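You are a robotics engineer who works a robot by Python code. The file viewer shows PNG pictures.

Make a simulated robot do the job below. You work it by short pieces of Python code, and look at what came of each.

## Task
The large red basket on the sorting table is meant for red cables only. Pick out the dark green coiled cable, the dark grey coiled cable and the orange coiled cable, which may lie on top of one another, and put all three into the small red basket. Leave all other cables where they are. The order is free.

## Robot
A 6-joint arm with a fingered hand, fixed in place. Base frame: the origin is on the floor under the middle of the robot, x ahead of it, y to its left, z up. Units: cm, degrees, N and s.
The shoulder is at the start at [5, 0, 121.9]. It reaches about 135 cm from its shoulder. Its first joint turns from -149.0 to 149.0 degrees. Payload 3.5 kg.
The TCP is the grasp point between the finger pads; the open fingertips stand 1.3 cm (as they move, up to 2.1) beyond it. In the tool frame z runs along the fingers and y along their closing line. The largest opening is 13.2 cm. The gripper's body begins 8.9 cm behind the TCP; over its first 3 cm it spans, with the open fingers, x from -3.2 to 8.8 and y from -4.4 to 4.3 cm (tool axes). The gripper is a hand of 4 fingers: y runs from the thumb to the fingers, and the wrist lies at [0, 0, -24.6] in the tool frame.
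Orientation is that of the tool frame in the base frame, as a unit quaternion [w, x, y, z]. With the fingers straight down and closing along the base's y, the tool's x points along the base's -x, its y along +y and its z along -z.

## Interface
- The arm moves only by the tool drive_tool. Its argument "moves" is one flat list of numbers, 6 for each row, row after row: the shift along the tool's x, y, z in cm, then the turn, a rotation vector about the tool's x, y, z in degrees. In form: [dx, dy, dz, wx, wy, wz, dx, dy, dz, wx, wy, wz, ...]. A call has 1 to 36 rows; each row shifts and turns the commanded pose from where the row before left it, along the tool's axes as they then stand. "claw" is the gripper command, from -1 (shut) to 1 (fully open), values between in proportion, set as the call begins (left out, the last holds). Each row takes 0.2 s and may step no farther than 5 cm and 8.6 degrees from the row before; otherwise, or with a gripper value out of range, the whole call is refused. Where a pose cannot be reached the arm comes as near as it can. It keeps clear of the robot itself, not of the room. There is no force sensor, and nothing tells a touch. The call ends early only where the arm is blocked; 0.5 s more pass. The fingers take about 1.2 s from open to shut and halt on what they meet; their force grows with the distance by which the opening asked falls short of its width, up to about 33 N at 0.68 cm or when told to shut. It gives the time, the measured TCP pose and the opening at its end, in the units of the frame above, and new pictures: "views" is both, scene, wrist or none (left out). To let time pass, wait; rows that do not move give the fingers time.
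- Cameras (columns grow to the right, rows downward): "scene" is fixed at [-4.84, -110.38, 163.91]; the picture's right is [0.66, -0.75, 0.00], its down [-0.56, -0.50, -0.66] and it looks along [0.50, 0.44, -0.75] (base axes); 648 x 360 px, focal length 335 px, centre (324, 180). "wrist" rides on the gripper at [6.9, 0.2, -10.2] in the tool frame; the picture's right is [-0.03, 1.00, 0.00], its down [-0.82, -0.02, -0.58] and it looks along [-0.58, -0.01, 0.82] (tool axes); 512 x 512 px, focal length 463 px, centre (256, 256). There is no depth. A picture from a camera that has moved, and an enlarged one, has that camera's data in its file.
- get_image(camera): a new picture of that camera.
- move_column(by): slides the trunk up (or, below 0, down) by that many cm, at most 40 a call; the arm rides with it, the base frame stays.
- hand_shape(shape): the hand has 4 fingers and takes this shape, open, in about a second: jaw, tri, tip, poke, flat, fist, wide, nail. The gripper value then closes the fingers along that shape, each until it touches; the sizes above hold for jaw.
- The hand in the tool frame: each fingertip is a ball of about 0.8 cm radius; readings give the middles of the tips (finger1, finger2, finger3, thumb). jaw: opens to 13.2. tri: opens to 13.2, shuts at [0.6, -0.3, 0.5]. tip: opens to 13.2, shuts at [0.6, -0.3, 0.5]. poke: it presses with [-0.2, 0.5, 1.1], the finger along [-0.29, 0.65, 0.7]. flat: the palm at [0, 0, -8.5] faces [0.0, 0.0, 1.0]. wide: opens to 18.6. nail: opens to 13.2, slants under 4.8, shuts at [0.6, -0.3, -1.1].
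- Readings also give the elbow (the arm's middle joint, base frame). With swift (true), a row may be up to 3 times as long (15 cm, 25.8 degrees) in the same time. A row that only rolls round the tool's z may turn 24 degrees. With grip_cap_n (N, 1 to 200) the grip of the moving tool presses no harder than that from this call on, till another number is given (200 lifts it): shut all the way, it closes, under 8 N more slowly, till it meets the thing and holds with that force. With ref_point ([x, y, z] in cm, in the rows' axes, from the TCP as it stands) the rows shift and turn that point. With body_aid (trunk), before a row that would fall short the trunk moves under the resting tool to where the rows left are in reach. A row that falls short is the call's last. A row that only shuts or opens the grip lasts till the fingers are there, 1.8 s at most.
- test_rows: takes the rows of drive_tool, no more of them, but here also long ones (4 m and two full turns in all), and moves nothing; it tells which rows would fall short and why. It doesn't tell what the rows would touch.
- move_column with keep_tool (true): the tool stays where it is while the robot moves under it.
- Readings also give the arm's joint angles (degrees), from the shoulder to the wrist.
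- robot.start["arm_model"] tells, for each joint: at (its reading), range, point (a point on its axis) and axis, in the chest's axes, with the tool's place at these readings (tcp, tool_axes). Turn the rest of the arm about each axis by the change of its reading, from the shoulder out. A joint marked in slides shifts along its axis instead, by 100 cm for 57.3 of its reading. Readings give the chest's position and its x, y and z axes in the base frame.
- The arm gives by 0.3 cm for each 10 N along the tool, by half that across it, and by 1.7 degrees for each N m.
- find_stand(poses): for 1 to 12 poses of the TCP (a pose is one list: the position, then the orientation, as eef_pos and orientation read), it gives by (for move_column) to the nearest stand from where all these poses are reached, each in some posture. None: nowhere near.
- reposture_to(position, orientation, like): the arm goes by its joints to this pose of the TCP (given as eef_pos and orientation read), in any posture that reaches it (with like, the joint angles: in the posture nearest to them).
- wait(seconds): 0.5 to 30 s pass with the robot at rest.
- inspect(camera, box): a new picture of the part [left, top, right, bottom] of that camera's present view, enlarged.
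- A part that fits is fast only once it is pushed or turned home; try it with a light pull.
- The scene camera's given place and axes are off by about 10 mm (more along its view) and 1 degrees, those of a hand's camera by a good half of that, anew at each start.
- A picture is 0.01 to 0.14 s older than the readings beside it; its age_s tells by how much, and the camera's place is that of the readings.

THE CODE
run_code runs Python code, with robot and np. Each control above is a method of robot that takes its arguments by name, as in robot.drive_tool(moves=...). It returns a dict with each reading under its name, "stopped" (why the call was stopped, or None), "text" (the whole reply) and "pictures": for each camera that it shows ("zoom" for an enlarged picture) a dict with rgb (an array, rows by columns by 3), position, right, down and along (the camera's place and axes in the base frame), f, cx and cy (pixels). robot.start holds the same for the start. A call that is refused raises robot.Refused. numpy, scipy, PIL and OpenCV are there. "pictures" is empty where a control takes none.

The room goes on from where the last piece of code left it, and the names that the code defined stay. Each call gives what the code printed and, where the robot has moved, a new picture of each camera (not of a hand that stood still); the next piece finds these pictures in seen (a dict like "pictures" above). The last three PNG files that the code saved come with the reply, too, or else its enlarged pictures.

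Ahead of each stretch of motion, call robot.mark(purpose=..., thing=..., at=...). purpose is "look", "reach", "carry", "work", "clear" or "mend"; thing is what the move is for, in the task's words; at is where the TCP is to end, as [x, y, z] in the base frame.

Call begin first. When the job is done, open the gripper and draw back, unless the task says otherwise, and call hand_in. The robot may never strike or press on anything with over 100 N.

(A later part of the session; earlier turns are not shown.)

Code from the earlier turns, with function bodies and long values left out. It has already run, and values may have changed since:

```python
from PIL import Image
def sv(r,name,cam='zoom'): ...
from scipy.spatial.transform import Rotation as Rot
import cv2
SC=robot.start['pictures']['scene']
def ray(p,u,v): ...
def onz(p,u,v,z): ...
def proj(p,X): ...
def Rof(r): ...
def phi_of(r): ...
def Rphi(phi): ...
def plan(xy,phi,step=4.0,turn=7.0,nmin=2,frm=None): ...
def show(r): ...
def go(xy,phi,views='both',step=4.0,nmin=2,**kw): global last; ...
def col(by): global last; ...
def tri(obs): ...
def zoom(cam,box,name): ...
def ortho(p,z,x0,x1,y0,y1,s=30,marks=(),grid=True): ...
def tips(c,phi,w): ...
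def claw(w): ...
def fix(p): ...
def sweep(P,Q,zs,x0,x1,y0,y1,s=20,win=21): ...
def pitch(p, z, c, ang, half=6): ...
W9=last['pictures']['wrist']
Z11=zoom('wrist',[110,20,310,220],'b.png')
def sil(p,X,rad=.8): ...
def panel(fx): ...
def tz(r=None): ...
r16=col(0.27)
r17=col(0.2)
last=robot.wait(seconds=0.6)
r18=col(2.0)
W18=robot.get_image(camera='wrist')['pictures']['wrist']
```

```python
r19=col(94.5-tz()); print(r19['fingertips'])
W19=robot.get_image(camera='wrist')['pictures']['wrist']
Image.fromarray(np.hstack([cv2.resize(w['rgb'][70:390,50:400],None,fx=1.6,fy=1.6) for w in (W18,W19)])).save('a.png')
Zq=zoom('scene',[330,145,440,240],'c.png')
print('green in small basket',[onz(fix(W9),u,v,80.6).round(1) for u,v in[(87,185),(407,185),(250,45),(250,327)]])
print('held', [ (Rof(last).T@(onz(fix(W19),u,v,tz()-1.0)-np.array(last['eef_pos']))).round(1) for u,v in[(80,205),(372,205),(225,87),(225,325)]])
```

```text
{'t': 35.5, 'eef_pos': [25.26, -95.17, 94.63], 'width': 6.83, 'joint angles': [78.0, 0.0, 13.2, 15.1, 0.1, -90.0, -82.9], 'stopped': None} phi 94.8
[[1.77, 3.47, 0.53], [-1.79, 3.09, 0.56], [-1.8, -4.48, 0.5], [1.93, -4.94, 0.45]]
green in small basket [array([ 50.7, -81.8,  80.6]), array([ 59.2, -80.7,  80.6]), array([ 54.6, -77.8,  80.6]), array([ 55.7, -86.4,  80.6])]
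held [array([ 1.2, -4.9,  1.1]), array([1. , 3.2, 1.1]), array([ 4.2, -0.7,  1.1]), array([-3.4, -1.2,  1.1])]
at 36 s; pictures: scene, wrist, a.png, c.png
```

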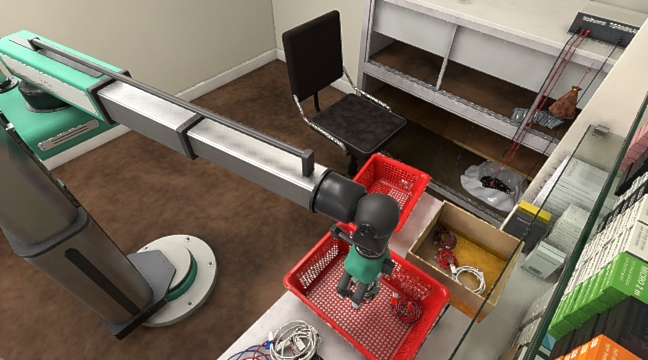

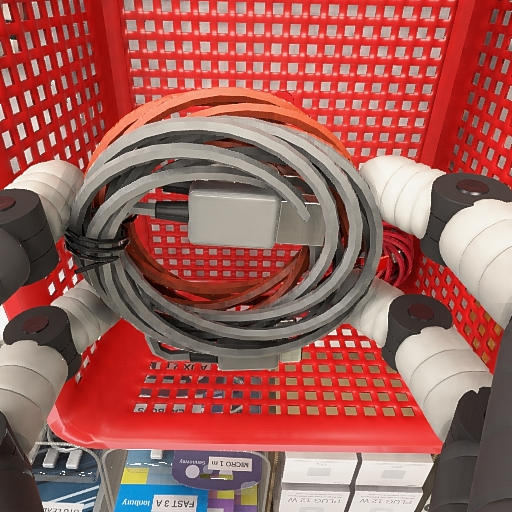

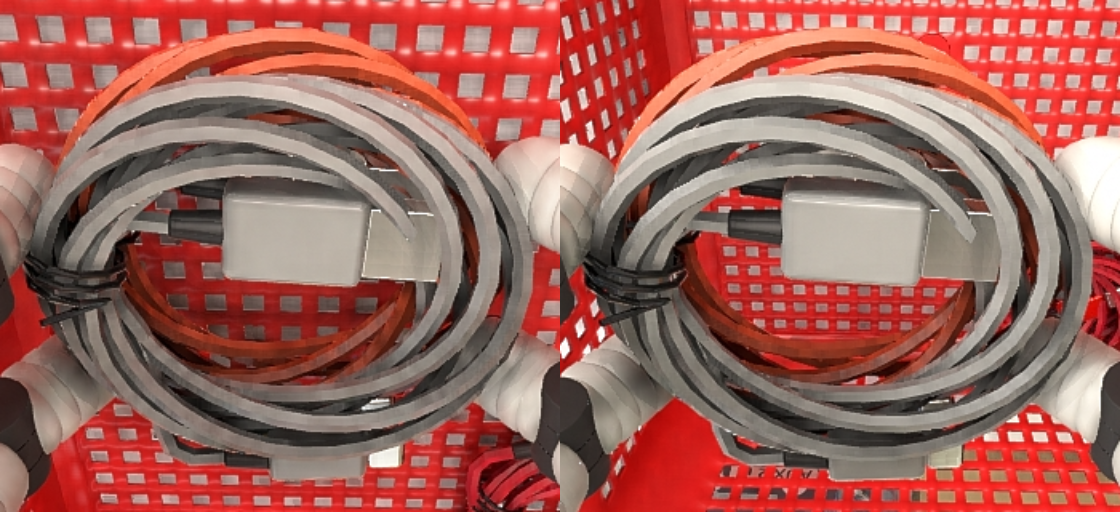

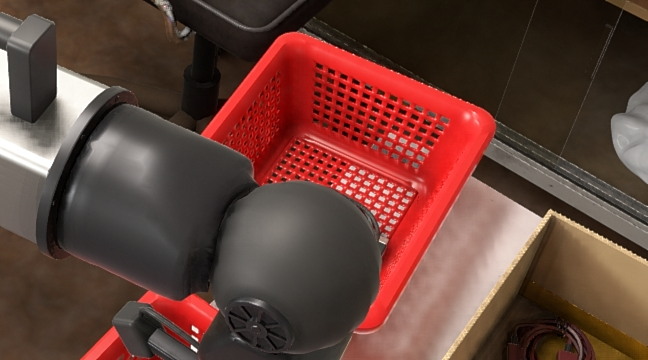

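```python
rows=plan([55.95,-82.35],99,step=3.0); t=robot.test_rows(moves=rows)['text']; print(t)
assert t.startswith('every row')
robot.mark(purpose='carry',thing='dark grey coiled cable and orange coiled cable',at=[55.95,-82.35,83.3])
r20=go([55.95,-82.35],99,step=3.0); print(r20['text'])
W20=r20['pictures']['wrist']
Za=zoom('scene',[270,205,470,360],'a.png')
Zq=zoom('scene',[330,135,440,240],'c.png')
```

```text
every row is in reach
fingertips at the last pose, as now bent (base frame): [[59.0, -79.9, 94.2], [59.2, -83.5, 94.1], [51.7, -84.8, 94.1], [50.7, -81.2, 94.1]]
{'t': 38.6, 'eef_pos': [53.89, -83.1, 94.55], 'width': 4.83, 'joint angles': [59.6, 0.0, 13.0, 14.7, 0.2, -89.9, -68.5], 'stopped': None} phi 99.1
t: 38.6
eef_pos: [53.89, -83.1, 94.55]
orientation: [0.002, 0.649, 0.761, 0.002]
width: 4.83
shape: jaw
fingertips: [[1.79, 2.92, 0.39], [-1.78, 1.08, 0.29], [-1.79, -2.87, 0.39], [1.85, -3.8, 0.46]]
joint angles: [59.6, 0.0, 13.0, 14.7, 0.2, -89.9, -68.5]
elbow: [48.81, -74.4, 119.28]
out of reach, approached as far as the arm can: row 13 (row 13: the arm can't take that pose from this posture; short by 1.1 cm and 0.0 degrees)
joints allow a turn about the tool's z of: [240.0, -100.0]
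trunk travel left (down, up): [-85.7, 11.3]
chest position: [0.09, 0.06, 119.19]
chest axes: [[1.0, 0.0001, 0.0], [-0.0001, 1.0, 0.0], [0.0, 0.0, 1.0]]
at 39 s; pictures: scene, wrist, a.png, c.png
```

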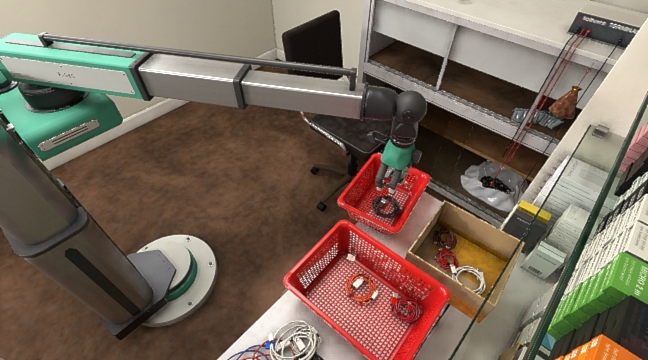

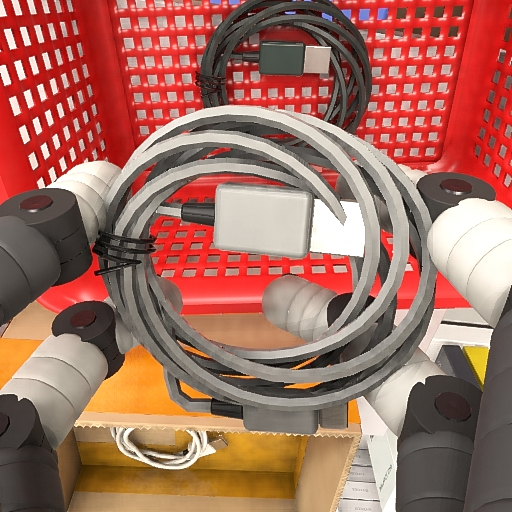

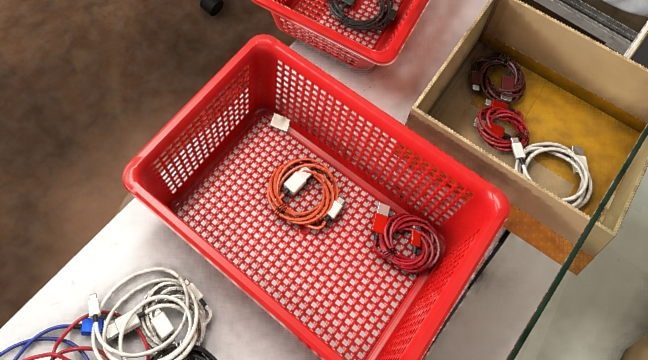

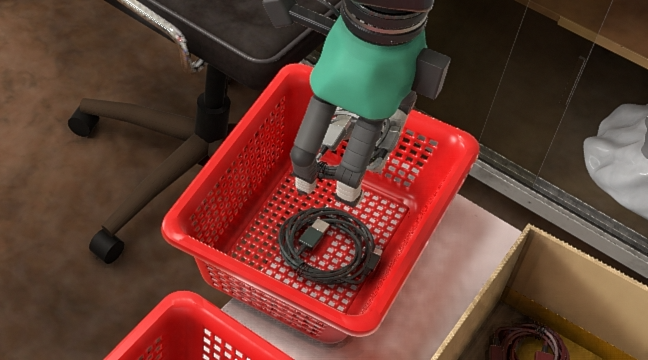

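```python
robot.mark(purpose='carry',thing='dark grey coiled cable',at=[54.9,-82.8,83.5])
r21=go([54.9,-82.8],99,nmin=2,views='wrist')
r22=col(83.5-tz()); print(r22['text'])
W22=robot.get_image(camera='wrist')['pictures']['wrist']
Zq=zoom('scene',[330,135,440,240],'c.png')
Zo=zoom('scene',[335,265,395,315],'b.png')
```

```text
{'t': 39.5, 'eef_pos': [54.94, -82.77, 94.57], 'width': 4.83, 'joint angles': [59.0, 0.0, 13.1, 14.8, 0.3, -89.9, -68.0], 'stopped': None} phi 99.1
{'t': 41.1, 'eef_pos': [54.91, -82.86, 83.49], 'width': 4.78, 'joint angles': [59.0, 0.0, 13.1, 14.8, 0.3, -89.9, -68.0], 'stopped': None} phi 99.1
t: 41.1
eef_pos: [54.91, -82.86, 83.49]
orientation: [0.002, 0.649, 0.761, 0.002]
width: 4.78
shape: jaw
fingertips: [[1.78, 3.07, 0.58], [-1.78, 1.08, 0.29], [-1.79, -2.87, 0.39], [1.92, -3.79, 0.47]]
joint angles: [59.0, 0.0, 13.1, 14.8, 0.3, -89.9, -68.0]
elbow: [49.56, -74.08, 108.18]
trunk travel left (down, up): [-74.7, 22.3]
chest position: [-0.03, -0.02, 108.16]
chest axes: [[1.0, 0.0, -0.0001], [0.0, 1.0, 0.0001], [0.0001, -0.0001, 1.0]]
at 41 s; pictures: scene, wrist, c.png, b.png
```

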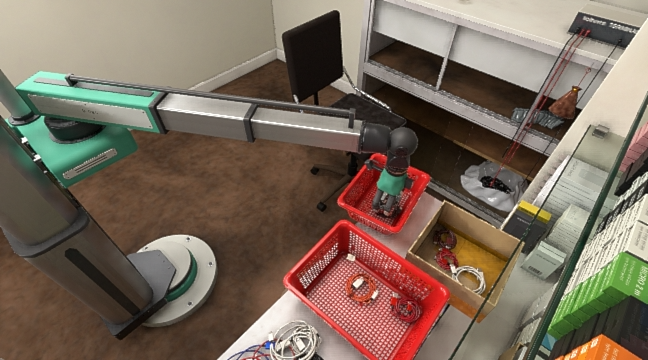

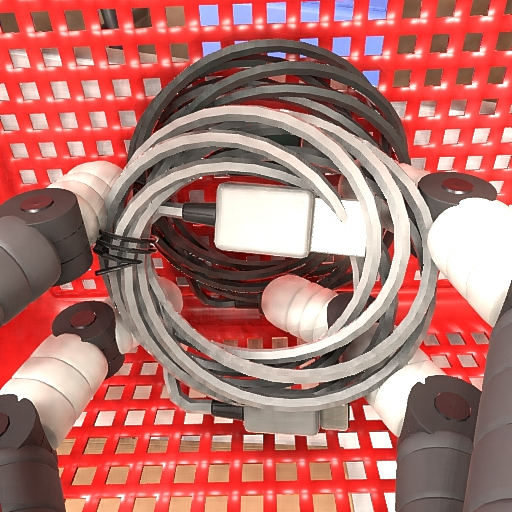

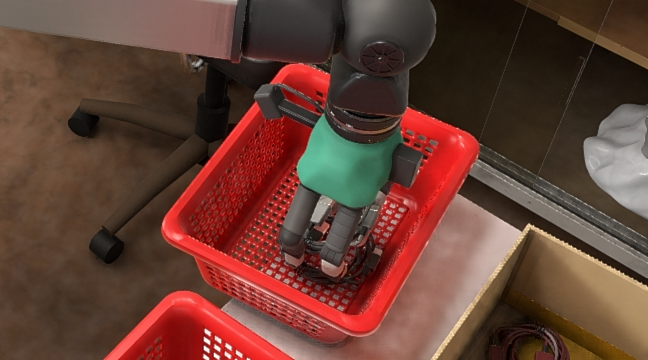

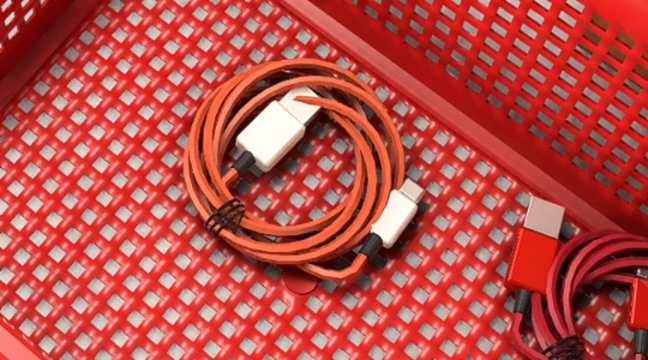

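```python
robot.mark(purpose='clear',thing='dark grey coiled cable',at=[54.9,-82.8,93.8])
last=robot.drive_tool(moves=[0]*18,claw=claw(10.0),views='both'); show(last); print(last['fingertips'])
W23=last['pictures']['wrist']
Zq=zoom('scene',[330,135,440,240],'c.png')
# scene camera offset against the corrected wrist frame, from the large basket's centre dot
dw=onz(fix(Z11),345,266,80.0); ds=onz(Zo,299,279,80.0); print(dw,ds)
Zo2=dict(Zo); Zo2['position']=Zo['position']+np.r_[(dw-ds)[:2],0]
Image.fromarray(ortho(Zo2,80.6,22,40,-102,-84,s=45)).save('b.png')
```

```text
{'t': 43.0, 'eef_pos': [54.93, -82.85, 83.57], 'width': 9.75, 'joint angles': [59.0, 0.0, 13.1, 14.8, 0.3, -89.9, -68.0], 'stopped': None} phi 99.1
[[1.86, 5.77, 0.46], [-1.8, 5.74, 0.49], [-1.8, -5.77, 0.55], [1.83, -5.75, 0.5]]
[ 26.77079502 -95.59551858  80.        ] [ 25.79361272 -95.94605939  80.        ]
at 43 s; pictures: scene, wrist, c.png, b.png
```

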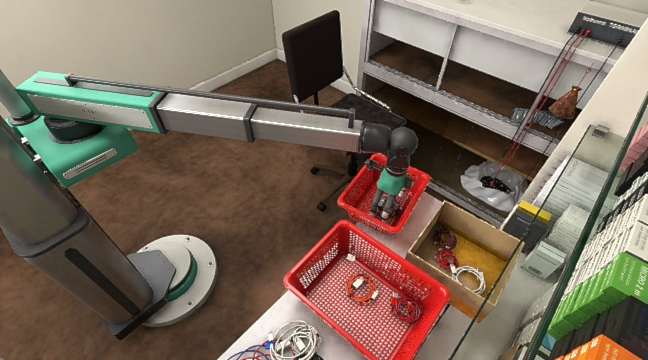

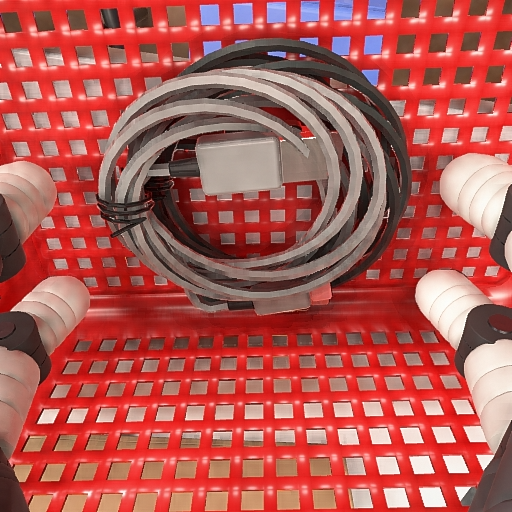

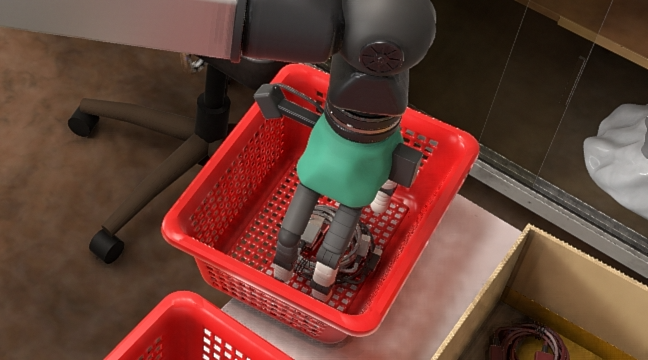

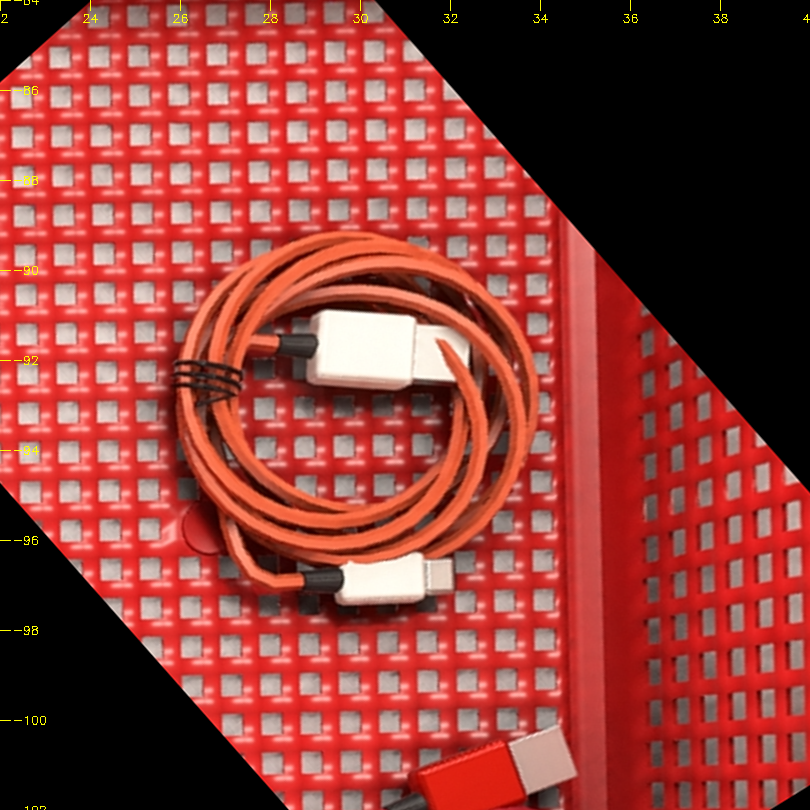

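```python
r24=col(93.8-tz())
robot.mark(purpose='mend',thing='orange coiled cable',at=[27.2,-94.1,81.0])
last=robot.hand_shape(shape='nail'); print(last['text'])
rows=plan([27.2,-94.1],100); print(robot.test_rows(moves=rows)['text'])
r25=go([27.2,-94.1],100,claw=claw(2.6)); print(r25['text'])
W25=r25['pictures']['wrist']
Zq=zoom('scene',[320,230,420,325],'c.png')
```

```text
{'t': 44.5, 'eef_pos': [54.89, -82.81, 93.91], 'width': 9.75, 'joint angles': [59.0, 0.0, 13.1, 14.8, 0.3, -89.9, -68.0], 'stopped': None} phi 99.1
t: 45.5
eef_pos: [54.95, -82.81, 93.74]
orientation: [0.002, 0.649, 0.761, 0.002]
width: 12.84
shape: nail
fingertips: [[1.84, 7.38, 0.42], [-1.81, 7.42, 0.51], [-1.83, -7.5, 0.44], [1.91, -7.42, 0.5]]
joint angles: [59.0, 0.0, 13.1, 14.8, 0.3, -89.9, -68.0]
elbow: [49.89, -74.05, 118.33]
trunk travel left (down, up): [-85.0, 12.0]
chest position: [0.03, -0.07, 118.33]
chest axes: [[1.0, 0.0, 0.0], [0.0, 1.0, 0.0], [0.0, 0.0, 1.0]]
every row is in reach
fingertips at the last pose, as now bent (base frame): [[34.2, -90.9, 93.2], [34.8, -94.5, 93.2], [20.2, -97.0, 93.2], [19.6, -93.4, 93.2]]
{'t': 48.1, 'eef_pos': [27.07, -94.01, 93.77], 'width': 2.55, 'joint angles': [76.9, 0.0, 13.1, 14.7, 0.5, -90.0, -86.4], 'stopped': None} phi 99.5
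t: 48.1
eef_pos: [27.07, -94.01, 93.77]
orientation: [0.003, 0.646, 0.763, 0.004]
width: 2.55
shape: nail
fingertips: [[1.8, 2.12, -1.08], [-1.8, 2.08, -1.1], [-1.83, -2.1, -1.08], [1.89, -2.08, -1.09]]
joint angles: [76.9, 0.0, 13.1, 14.7, 0.5, -90.0, -86.4]
elbow: [24.81, -84.54, 118.59]
joints allow a turn about the tool's z of: [0.0, 0.0]
trunk travel left (down, up): [-85.0, 12.0]
chest position: [0.03, -0.07, 118.33]
chest axes: [[1.0, -0.0001, 0.0], [0.0001, 1.0, 0.0], [0.0, 0.0, 1.0]]
at 48 s; pictures: scene, wrist, c.png
```

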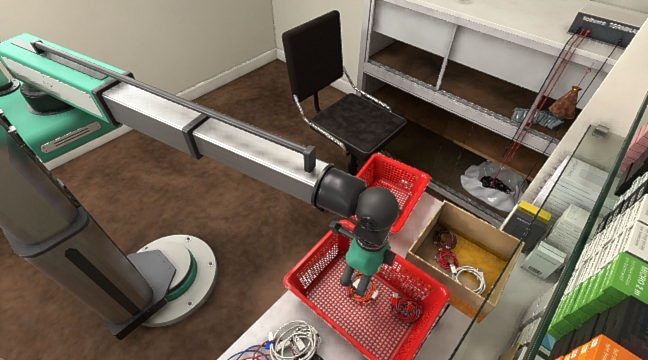

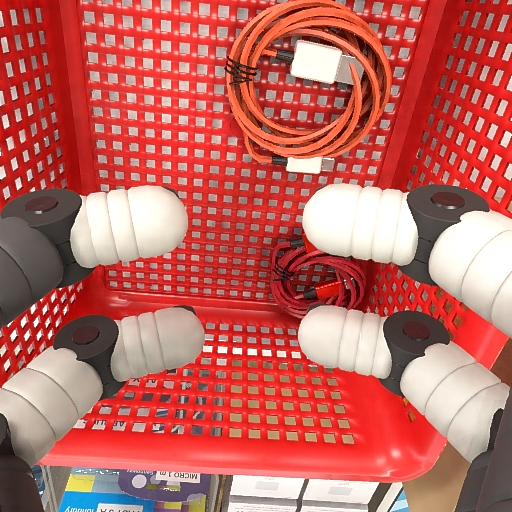

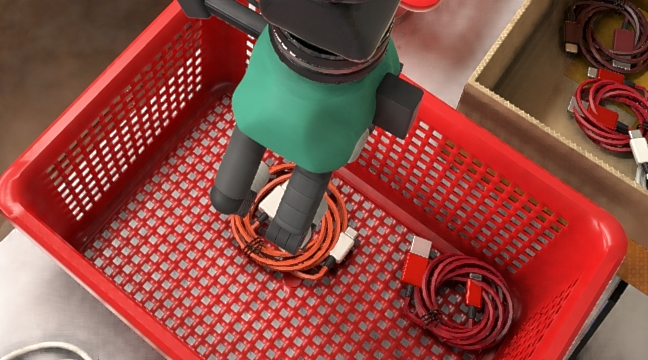

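```python
Z25=zoom('wrist',[215,0,405,190],'a.png')
def fingers(im,mid,phi,w,x0,y1,s):
    R=Rphi(phi)
    for a in (0,-3.45):
        for b in (1,-1):
            for d,rad,c in ((w/2+.8,.8,(0,255,255)),(w/2+2.8,.9,(0,160,255))):
                m=np.array(mid)+(R@np.array([a,b*d,0]))[:2]
                cv2.circle(im,(int((m[0]-x0)*s),int((y1-m[1])*s)),int(rad*s),c,1)
    return im
im=ortho(fix(Z25),80.6,21,37,-101,-87,s=55)
Image.fromarray(fingers(im,[26.75,-93.8],96,2.3,21,-87,55)).save('b.png')
```

```text
at 48 s; pictures: a.png, b.png
```

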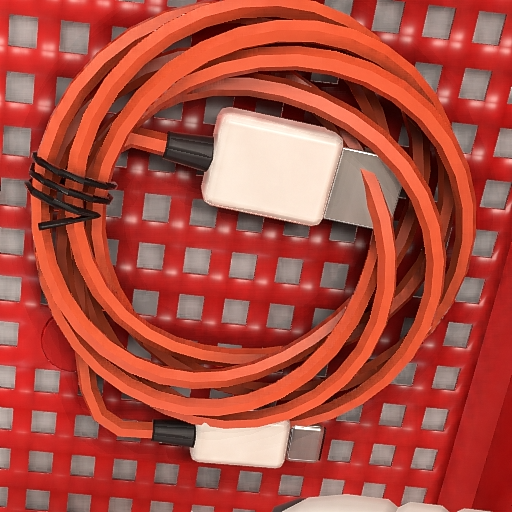

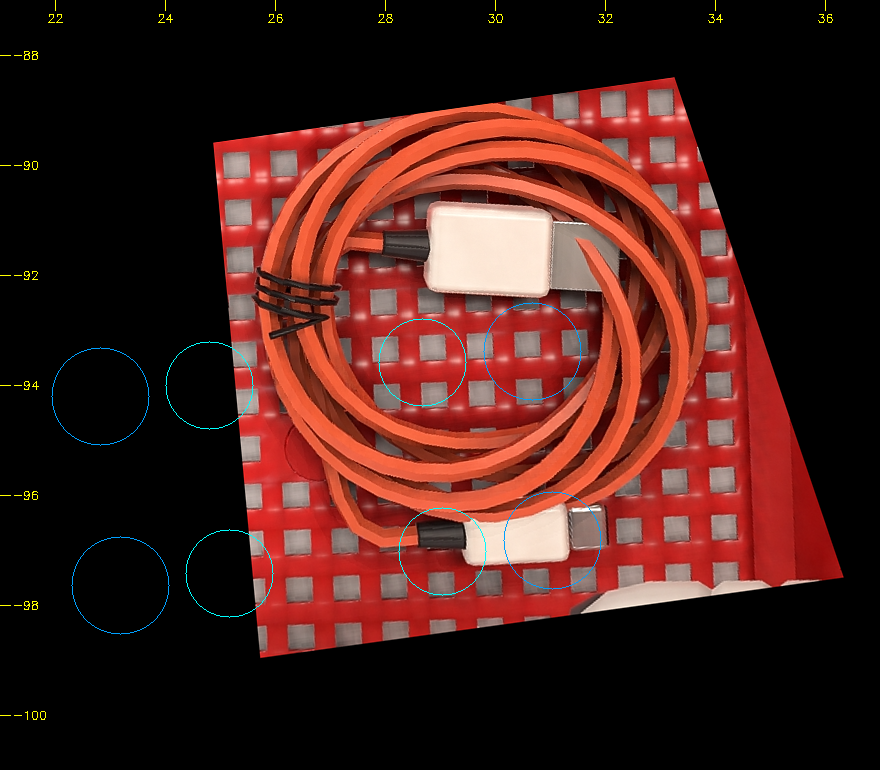

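```python
LW=24.64
def Rt(phi,tilt): return Rphi(phi)@Rot.from_euler('y',-tilt,degrees=True).as_matrix()
print(Rt(93,19).round(3))
def plan6(tcp_xy,R1,step=3.5,turn=5.0,nmin=2):
    R0=Rof(last); w0=np.array(last['eef_pos'])-R0[:,2]*LW
    w1=np.r_[np.array(tcp_xy)-R1[:2,2]*LW,w0[2]]
    rv=Rot.from_matrix(R0.T@R1).as_rotvec()
    n=int(max(nmin,np.ceil(max(np.linalg.norm(np.array(tcp_xy)-last['eef_pos'][:2])/step,np.degrees(np.linalg.norm(rv))/turn))))
    w=np.array([.4,.8]+[1]*(n-2)+[.8,.4]) if n>=4 else np.ones(n); s=np.r_[0,np.cumsum(w/w.sum())]
    Rs=[R0@Rot.from_rotvec(rv*k).as_matrix() for k in s]; Ps=[w0+(w1-w0)*k+R[:,2]*LW for k,R in zip(s,Rs)]
    rows=[]
    for i in range(len(s)-1):
        rows+=list(Rs[i].T@(Ps[i+1]-Ps[i]))+list(np.degrees(Rot.from_matrix(Rs[i].T@Rs[i+1]).as_rotvec()))
    return [float(x) for x in rows]
R1=Rt(93,19); off=R1@np.array([1.82,0,-1.09]); tgt=np.array([26.65,-93.7])-off[:2]; print(off,tgt)
rows=plan6(tgt,R1); print(len(rows)//6, robot.test_rows(moves=rows)['text'])
print('rim +y inner', onz(SC,318,249,89).round(1), onz(SC,330,236,89).round(1))
```

```text
[[-0.049  0.999  0.017]
 [ 0.944  0.052 -0.325]
 [-0.326  0.    -0.946]]
[-0.10863443  2.0728684   0.43808121] [ 26.75863443 -95.7728684 ]
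7 every row is in reach
fingertips at the last pose, as now bent (base frame): [[28.9, -93.6, 95.5], [29.1, -97.0, 96.7], [24.9, -97.2, 96.7], [24.7, -93.7, 95.5]]
rim +y inner [ 26.3 -80.8  89. ] [ 31.2 -80.6  89. ]
at 48 s; pictures: scene, wrist
```

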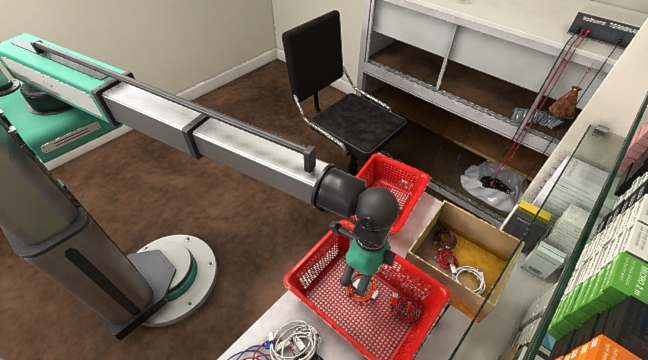

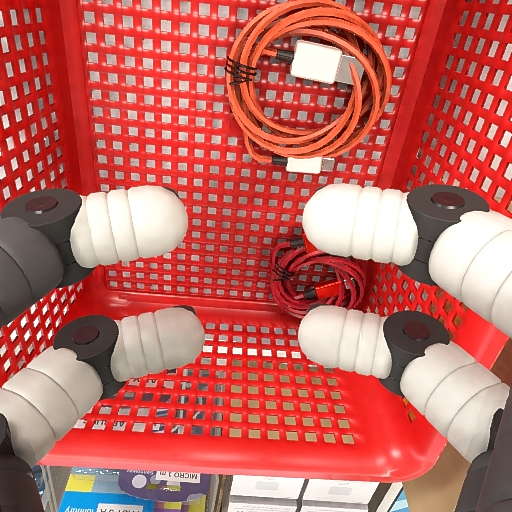

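```python
robot.mark(purpose='mend',thing='orange coiled cable',at=[26.76,-95.77,80.7])
last=robot.drive_tool(moves=rows,views='none'); print(last['text'])
def tzt(r=None):
    r=r or last; return tz(r)+LW*(1+Rof(r)[2,2])
def tipsw(r=None):
    r=r or last; return (np.array(r['eef_pos'])+np.array(r['fingertips'])@Rof(r).T).round(2)
print(tzt(),tipsw())
assert np.linalg.norm(np.array(last['eef_pos'][:2])-tgt)<.6
r26=col(82.6-tzt()); print(tzt(),tipsw())
W26=robot.get_image(camera='wrist')['pictures']['wrist']
Zq=zoom('scene',[310,240,410,325],'c.png')
```

```text
t: 50.1
eef_pos: [26.79, -95.76, 95.05]
orientation: [0.118, 0.677, 0.717, -0.114]
width: 2.55
shape: nail
fingertips: [[1.8, 2.12, -1.08], [-1.8, 2.08, -1.1], [-1.83, -2.1, -1.08], [1.89, -2.08, -1.09]]
joint angles: [76.3, 0.0, 11.4, 12.9, -3.7, -71.3, -79.0]
elbow: [23.98, -77.96, 118.36]
joints allow a turn about the tool's z of: [0.0, 0.0]
trunk travel left (down, up): [-85.0, 12.0]
chest position: [0.03, -0.07, 118.33]
chest axes: [[1.0, 0.0, 0.0], [0.0, 1.0, 0.0], [0.0, 0.0, 1.0]]
95.12749640261853 [[ 28.79 -93.59  95.48]
 [ 28.95 -96.99  96.67]
 [ 24.78 -97.26  96.67]
 [ 24.59 -93.74  95.48]]
{'t': 52.1, 'eef_pos': [26.86, -95.79, 82.5], 'width': 2.55, 'joint angles': [76.2, 0.0, 11.4, 12.9, -3.7, -71.4, -79.0], 'stopped': None} phi 93.3
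82.52749640261852 [[ 28.86 -93.62  82.93]
 [ 29.02 -97.02  84.12]
 [ 24.85 -97.29  84.12]
 [ 24.66 -93.77  82.93]]
at 52 s; pictures: scene, wrist, c.png
```

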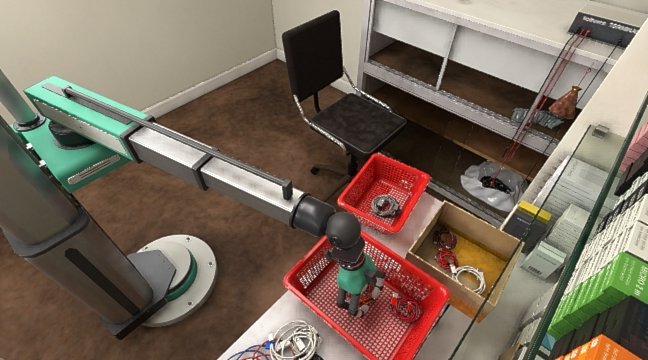

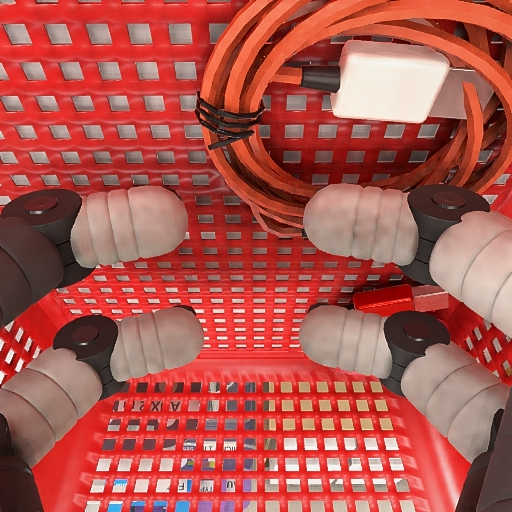

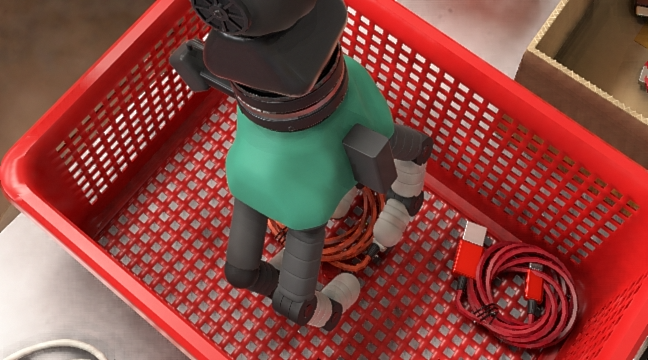

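```python
T=tipsw()
im=ortho(fix(W26),80.6,21,35,-99,-88,s=60,marks=[(t[0],t[1],.8) for t in T])
Image.fromarray(im).save('b.png')
for z in (79.6,80,80.4): print(z,pitch(fix(W26),z,(22.8,-91.5),1.5,2.8).round(3))
```

```text
79.6 0.926
80 0.884
80.4 0.842
at 52 s; pictures: b.png
```

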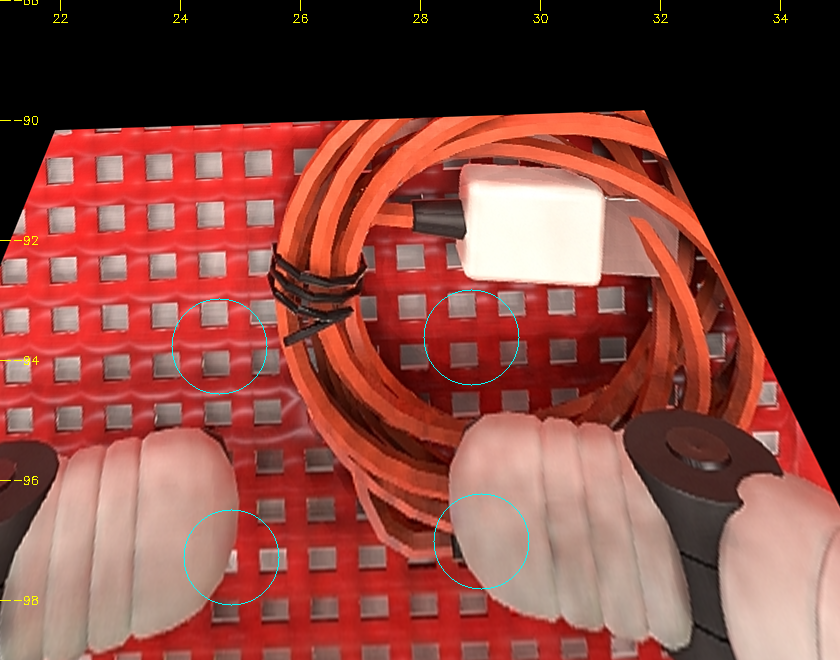

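```python
d=Rof(last).T@np.array([-0.2,-0.22,0])
last=robot.drive_tool(moves=[float(x) for x in d]+[0,0,0],views='none'); print(last['eef_pos'],tzt())
r27=col(80.68-tzt()); print(r27['text']); print(tzt(),tipsw())
W27=robot.get_image(camera='wrist')['pictures']['wrist']
Zq=zoom('scene',[320,260,400,325],'c.png')
```

```text
[26.74, -95.9, 82.62] 82.51471320658919
{'t': 53.3, 'eef_pos': [26.67, -95.99, 80.69], 'width': 2.55, 'joint angles': [76.4, 0.0, 11.4, 13.0, -3.7, -71.4, -79.2], 'stopped': None} phi 93.5
t: 53.3
eef_pos: [26.67, -95.99, 80.69]
orientation: [0.119, 0.676, 0.718, -0.114]
width: 2.55
shape: nail
fingertips: [[1.8, 2.12, -1.08], [-1.8, 2.08, -1.1], [-1.83, -2.1, -1.08], [1.89, -2.08, -1.09]]
joint angles: [76.4, 0.0, 11.4, 13.0, -3.7, -71.4, -79.2]
elbow: [23.77, -78.33, 103.99]
trunk travel left (down, up): [-70.6, 26.4]
chest position: [0.05, 0.02, 103.95]
chest axes: [[1.0, 0.0, 0.0001], [0.0, 1.0, -0.0002], [-0.0001, 0.0002, 1.0]]
80.73875615336061 [[ 28.66 -93.81  81.12]
 [ 28.83 -97.21  82.31]
 [ 24.66 -97.49  82.31]
 [ 24.47 -93.98  81.11]]
at 53 s; pictures: scene, wrist, c.png
```

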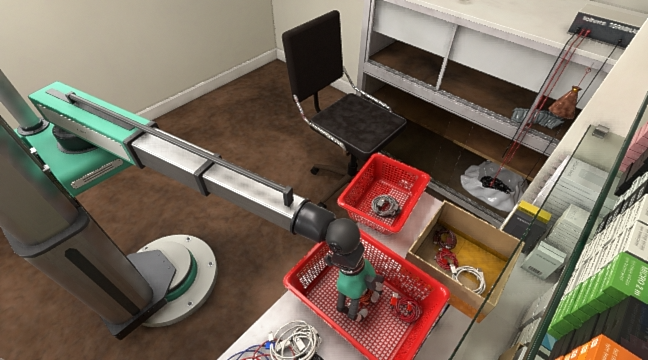

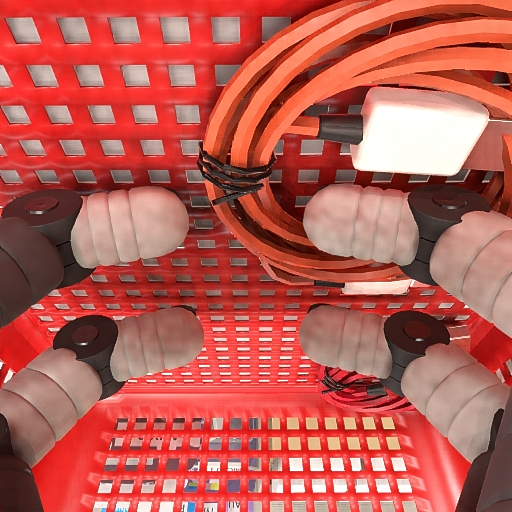

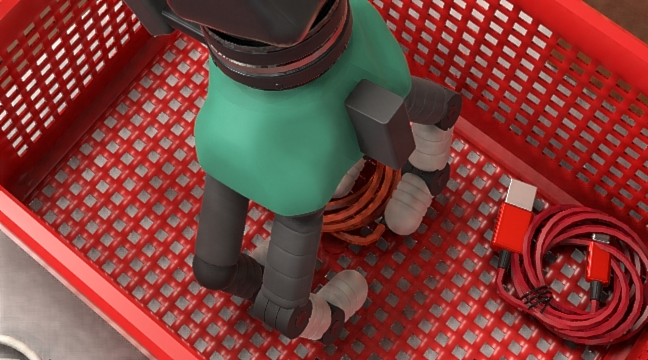

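```python
last=robot.drive_tool(moves=[0]*30,claw=-1,grip_cap_n=5,views='both'); print(last['text']); print(tipsw())
W28=last['pictures']['wrist']
Zq=zoom('wrist',[130,100,400,370],'c.png')
```

```text
t: 54.8
eef_pos: [26.68, -95.97, 80.71]
orientation: [0.119, 0.677, 0.718, -0.114]
width: 0.78
shape: nail
fingertips: [[1.81, 1.33, -1.06], [-1.78, 0.77, -1.05], [-1.76, -0.59, -1.03], [1.89, -1.52, -1.11]]
joint angles: [76.4, 0.0, 11.4, 12.9, -3.6, -71.4, -79.2]
elbow: [23.75, -78.24, 104.01]
joints allow a turn about the tool's z of: [250.0, -90.0]
trunk travel left (down, up): [-70.6, 26.4]
chest position: [0.06, -0.0, 103.99]
chest axes: [[1.0, 0.0, 0.0], [0.0, 1.0, 0.0], [0.0, 0.0, 1.0]]
[[ 27.89 -93.84  81.12]
 [ 27.53 -97.26  82.28]
 [ 26.17 -97.33  82.26]
 [ 25.04 -93.91  81.15]]
at 55 s; pictures: scene, wrist, c.png
```

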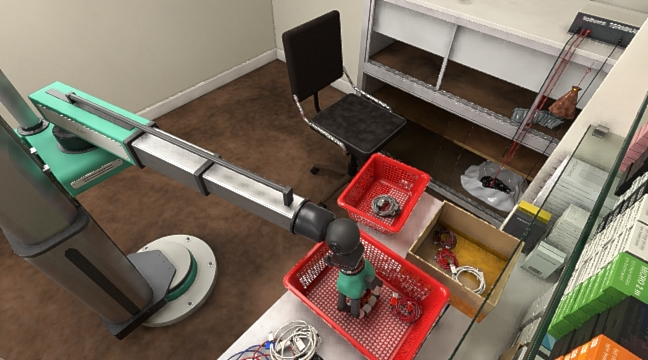

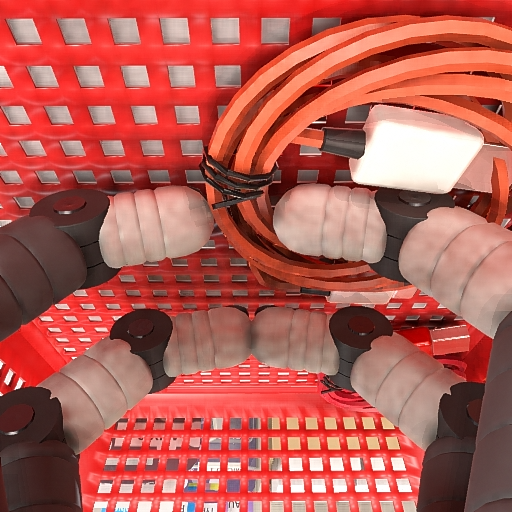

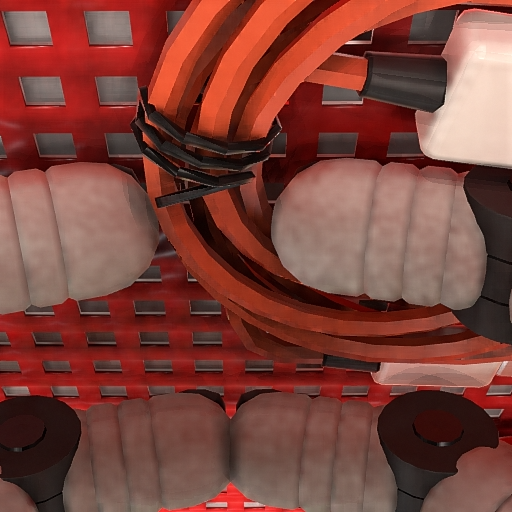

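```python
robot.mark(purpose='carry',thing='orange coiled cable',at=[26.7,-96.0,95.5])
r29=col(2.0); print(r29['fingertips'])
W29=robot.get_image(camera='wrist')['pictures']['wrist']
Zq=zoom('scene',[320,260,400,325],'c.png')
```

```text
{'t': 55.7, 'eef_pos': [26.79, -95.91, 82.78], 'width': 0.69, 'joint angles': [76.4, 0.0, 11.4, 12.9, -3.7, -71.4, -79.2], 'stopped': None} phi 93.4
[[1.81, 1.33, -1.06], [-1.78, 0.77, -1.05], [-1.76, -0.59, -1.03], [1.89, -1.52, -1.11]]
at 56 s; pictures: scene, wrist, c.png
```

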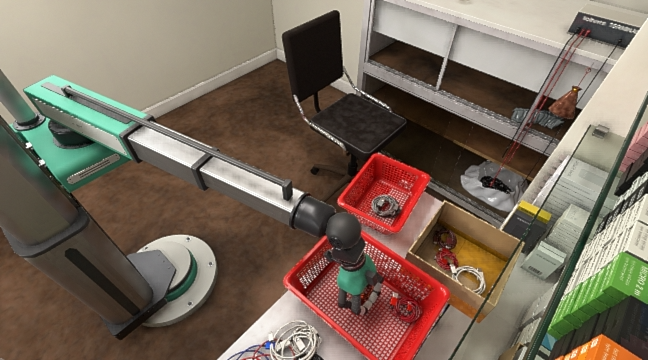

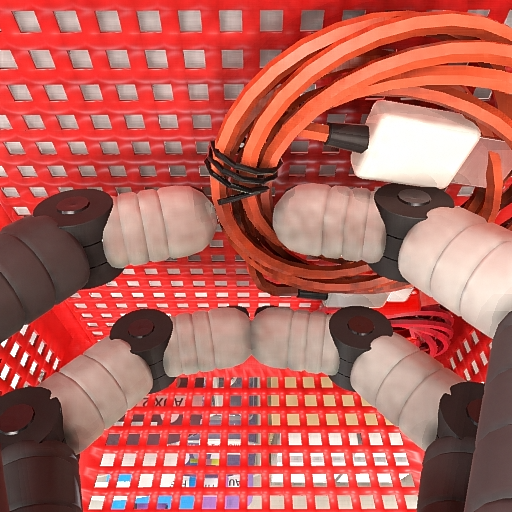

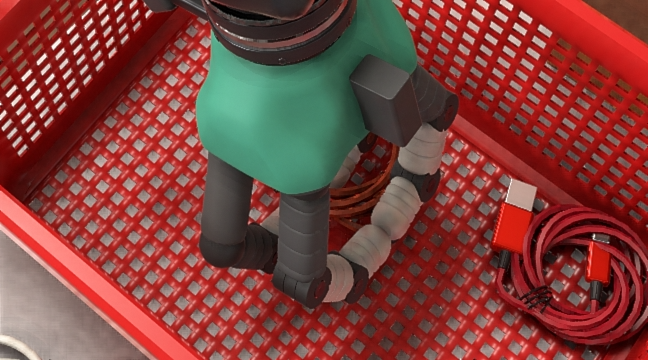

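```python
r30=col(96.0-tzt()); print(r30['fingertips'])
W30=robot.get_image(camera='wrist')['pictures']['wrist']
Image.fromarray(np.hstack([cv2.resize(w['rgb'][0:350,150:512],None,fx=1.5,fy=1.5) for w in (W29,W30)])).save('a.png')
Zq=zoom('scene',[310,240,410,325],'c.png')
```

```text
{'t': 57.7, 'eef_pos': [26.7, -96.0, 95.99], 'width': 0.6, 'joint angles': [76.4, 0.0, 11.4, 12.9, -3.7, -71.4, -79.2], 'stopped': None} phi 93.4
[[1.81, 1.33, -1.06], [-1.82, 0.62, -1.25], [-1.76, -0.59, -1.03], [1.95, -1.36, -1.1]]
at 58 s; pictures: scene, wrist, a.png, c.png
```

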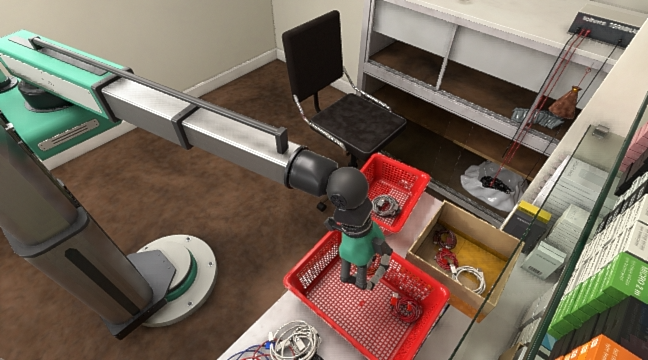

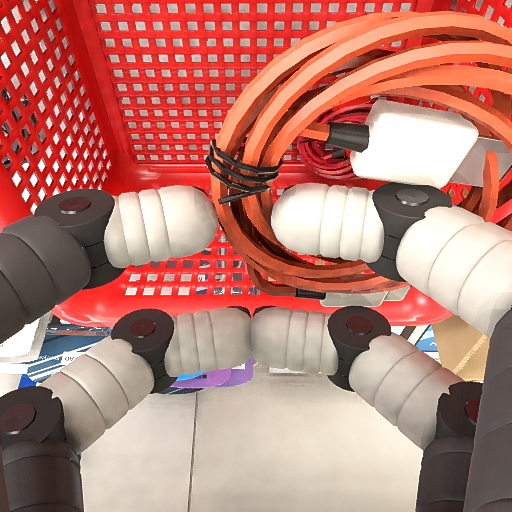

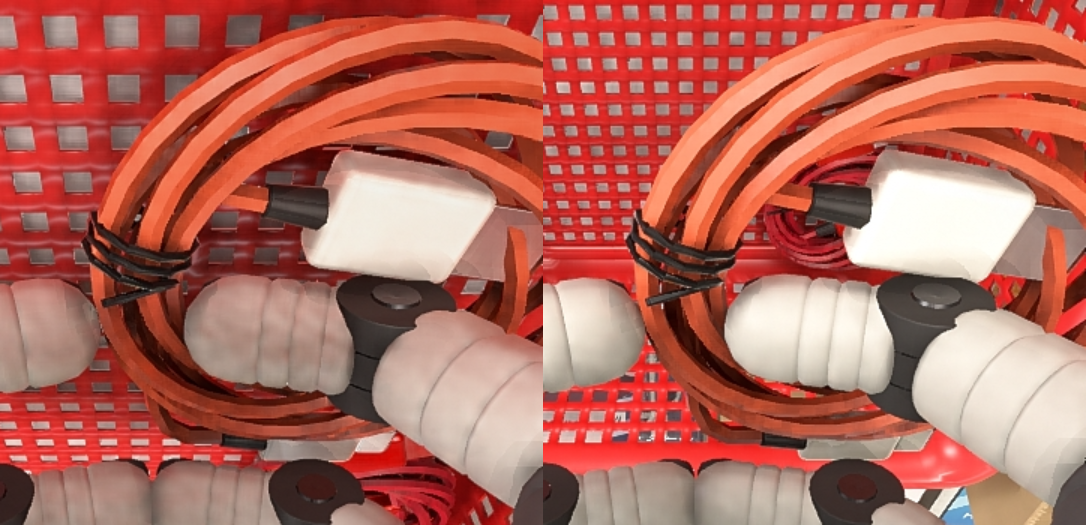

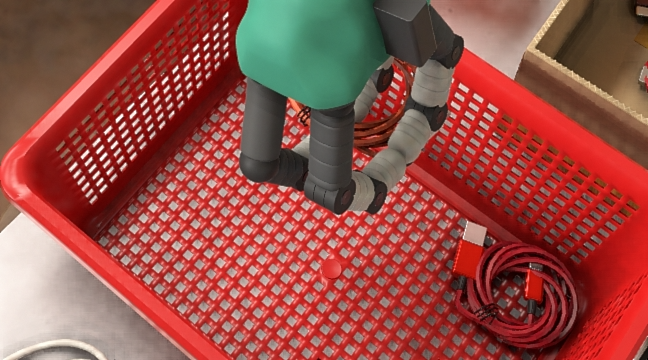

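```python
print('grey',[onz(fix(W23),u,v,81.8).round(1) for u,v in[(98,185),(387,185),(240,70),(240,303)]])
R1=Rt(98,19); tgt=np.array([53.3,-84.95])
rows=plan6(tgt,R1,step=2.2); t=robot.test_rows(moves=rows)['text']; print(len(rows)//6,t)
assert t.startswith('every row')
robot.mark(purpose='carry',thing='orange coiled cable',at=[53.3,-84.95,83.4])
last=robot.drive_tool(moves=rows,views='both'); print(last['text']); print(tzt(),tipsw())
W31=last['pictures']['wrist']
Zq=zoom('scene',[330,125,440,240],'c.png')
```

```text
grey [array([ 50.3, -82. ,  81.8]), array([ 58.5, -81. ,  81.8]), array([ 54. , -78.4,  81.8]), array([ 54.8, -85.9,  81.8])]
16 every row is in reach
fingertips at the last pose, as now bent (base frame): [[54.4, -82.7, 96.4], [54.1, -86.1, 97.7], [52.9, -86.3, 97.6], [51.6, -83.0, 96.4]]
t: 61.3
eef_pos: [53.26, -84.96, 95.95]
orientation: [0.121, 0.649, 0.743, -0.112]
width: 0.59
shape: nail
fingertips: [[1.81, 1.33, -1.06], [-1.82, 0.62, -1.25], [-1.76, -0.59, -1.03], [1.95, -1.36, -1.1]]
joint angles: [58.4, 0.0, 11.4, 12.8, -8.3, -72.8, -64.9]
elbow: [46.8, -68.22, 119.22]
joints allow a turn about the tool's z of: [230.0, -100.0]
trunk travel left (down, up): [-85.9, 11.1]
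chest position: [-0.12, -0.11, 119.28]
chest axes: [[1.0, 0.0, -0.0001], [0.0, 1.0, 0.0], [0.0001, 0.0, 1.0]]
96.03909429398212 [[ 54.31 -82.74  96.35]
 [ 54.07 -86.18  97.72]
 [ 52.87 -86.35  97.5 ]
 [ 51.62 -82.96  96.37]]
at 61 s; pictures: scene, wrist, c.png
```

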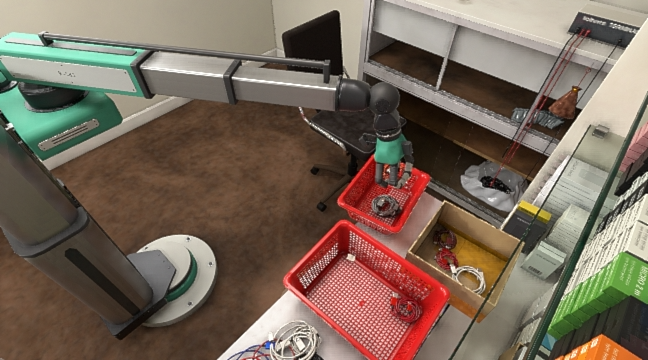

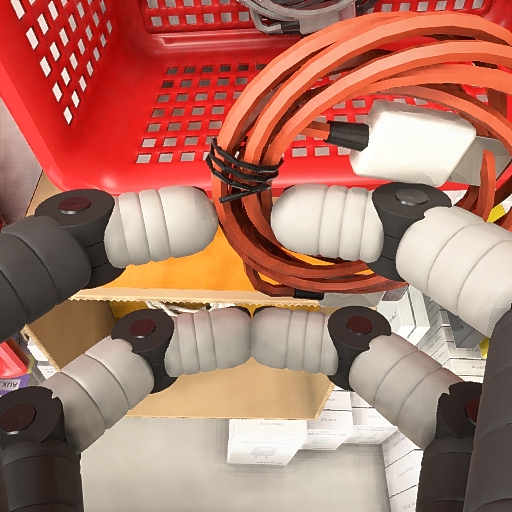

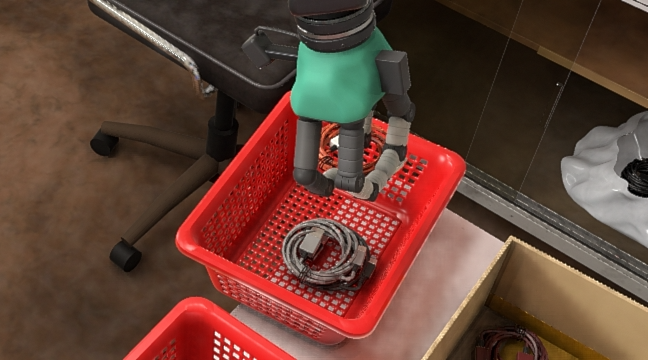

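```python
print('rim inner/outer corner at z88',[onz(fix(W31),u,v,88).round(1) for u,v in[(75,165),(150,175),(60,190),(10,20),(0,60)]])
r32=col(83.55-tzt()); print(r32['text']); print(tzt(),tipsw())
W32=robot.get_image(camera='wrist')['pictures']['wrist']
Zq=zoom('scene',[330,145,440,240],'c.png')
```

```text
rim inner/outer corner at z88 [array([ 45.7, -90. ,  88. ]), array([ 49. , -90.3,  88. ]), array([ 44.6, -91.7,  88. ]), array([ 44.9, -83.6,  88. ]), array([ 44.1, -85.1,  88. ])]
{'t': 63.3, 'eef_pos': [53.19, -84.91, 83.56], 'width': 0.59, 'joint angles': [58.5, 0.0, 11.4, 12.8, -7.9, -72.8, -64.9], 'stopped': None} phi 97.7
t: 63.3
eef_pos: [53.19, -84.91, 83.56]
orientation: [0.123, 0.649, 0.742, -0.109]
width: 0.59
shape: nail
fingertips: [[1.81, 1.43, -1.02], [-1.82, 0.62, -1.25], [-1.76, -0.59, -1.03], [1.95, -1.36, -1.1]]
joint angles: [58.5, 0.0, 11.4, 12.8, -7.9, -72.8, -64.9]
elbow: [47.09, -68.54, 107.05]
trunk travel left (down, up): [-73.4, 23.6]
chest position: [0.07, 0.0, 106.96]
chest axes: [[1.0, 0.0, 0.0001], [0.0, 1.0, -0.0002], [-0.0001, 0.0002, 1.0]]
83.53268533954092 [[ 54.34 -82.7   83.93]
 [ 53.98 -86.13  85.33]
 [ 52.79 -86.31  85.11]
 [ 51.55 -82.91  83.97]]
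at 63 s; pictures: scene, wrist, c.png
```

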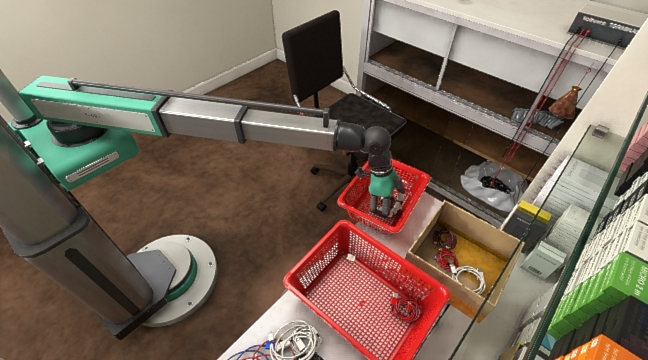

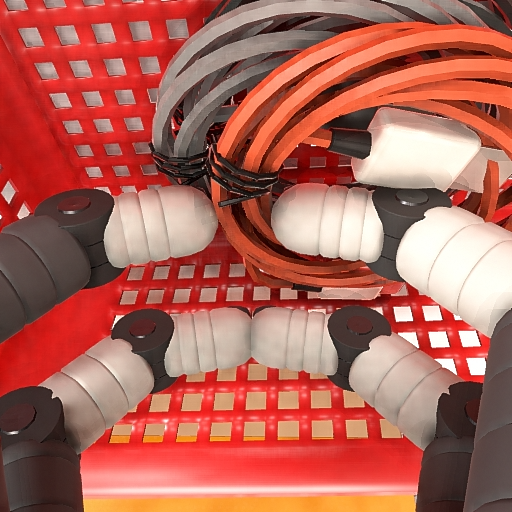

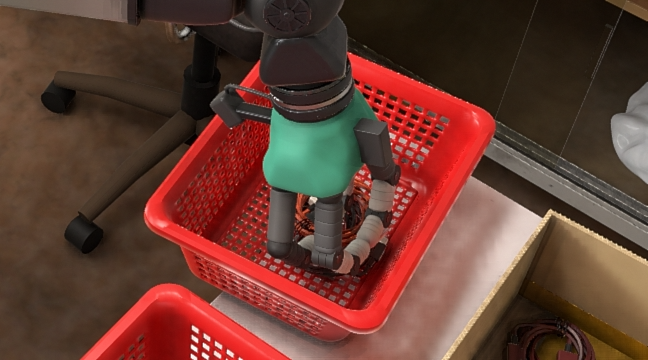

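```python
robot.mark(purpose='clear',thing='orange coiled cable',at=[53.2,-84.9,100])
last=robot.drive_tool(moves=[0]*18,claw=claw(2.5),views='both'); print(last['text'])
Zq=zoom('scene',[330,145,440,240],'c.png')
```

```text
t: 64.9
eef_pos: [53.19, -84.92, 83.55]
orientation: [0.123, 0.648, 0.743, -0.111]
width: 2.56
shape: nail
fingertips: [[1.8, 2.05, -1.08], [-1.76, 1.95, -1.19], [-1.76, -2.01, -1.13], [1.88, -2.08, -1.11]]
joint angles: [58.5, 0.0, 11.4, 12.8, -8.2, -72.8, -65.0]
elbow: [46.84, -68.5, 106.66]
joints allow a turn about the tool's z of: [230.0, -100.0]
trunk travel left (down, up): [-73.4, 23.6]
chest position: [0.08, -0.02, 106.96]
chest axes: [[1.0, 0.0, 0.0], [0.0, 1.0, 0.0], [0.0, 0.0, 1.0]]
at 65 s; pictures: scene, wrist, c.png
```

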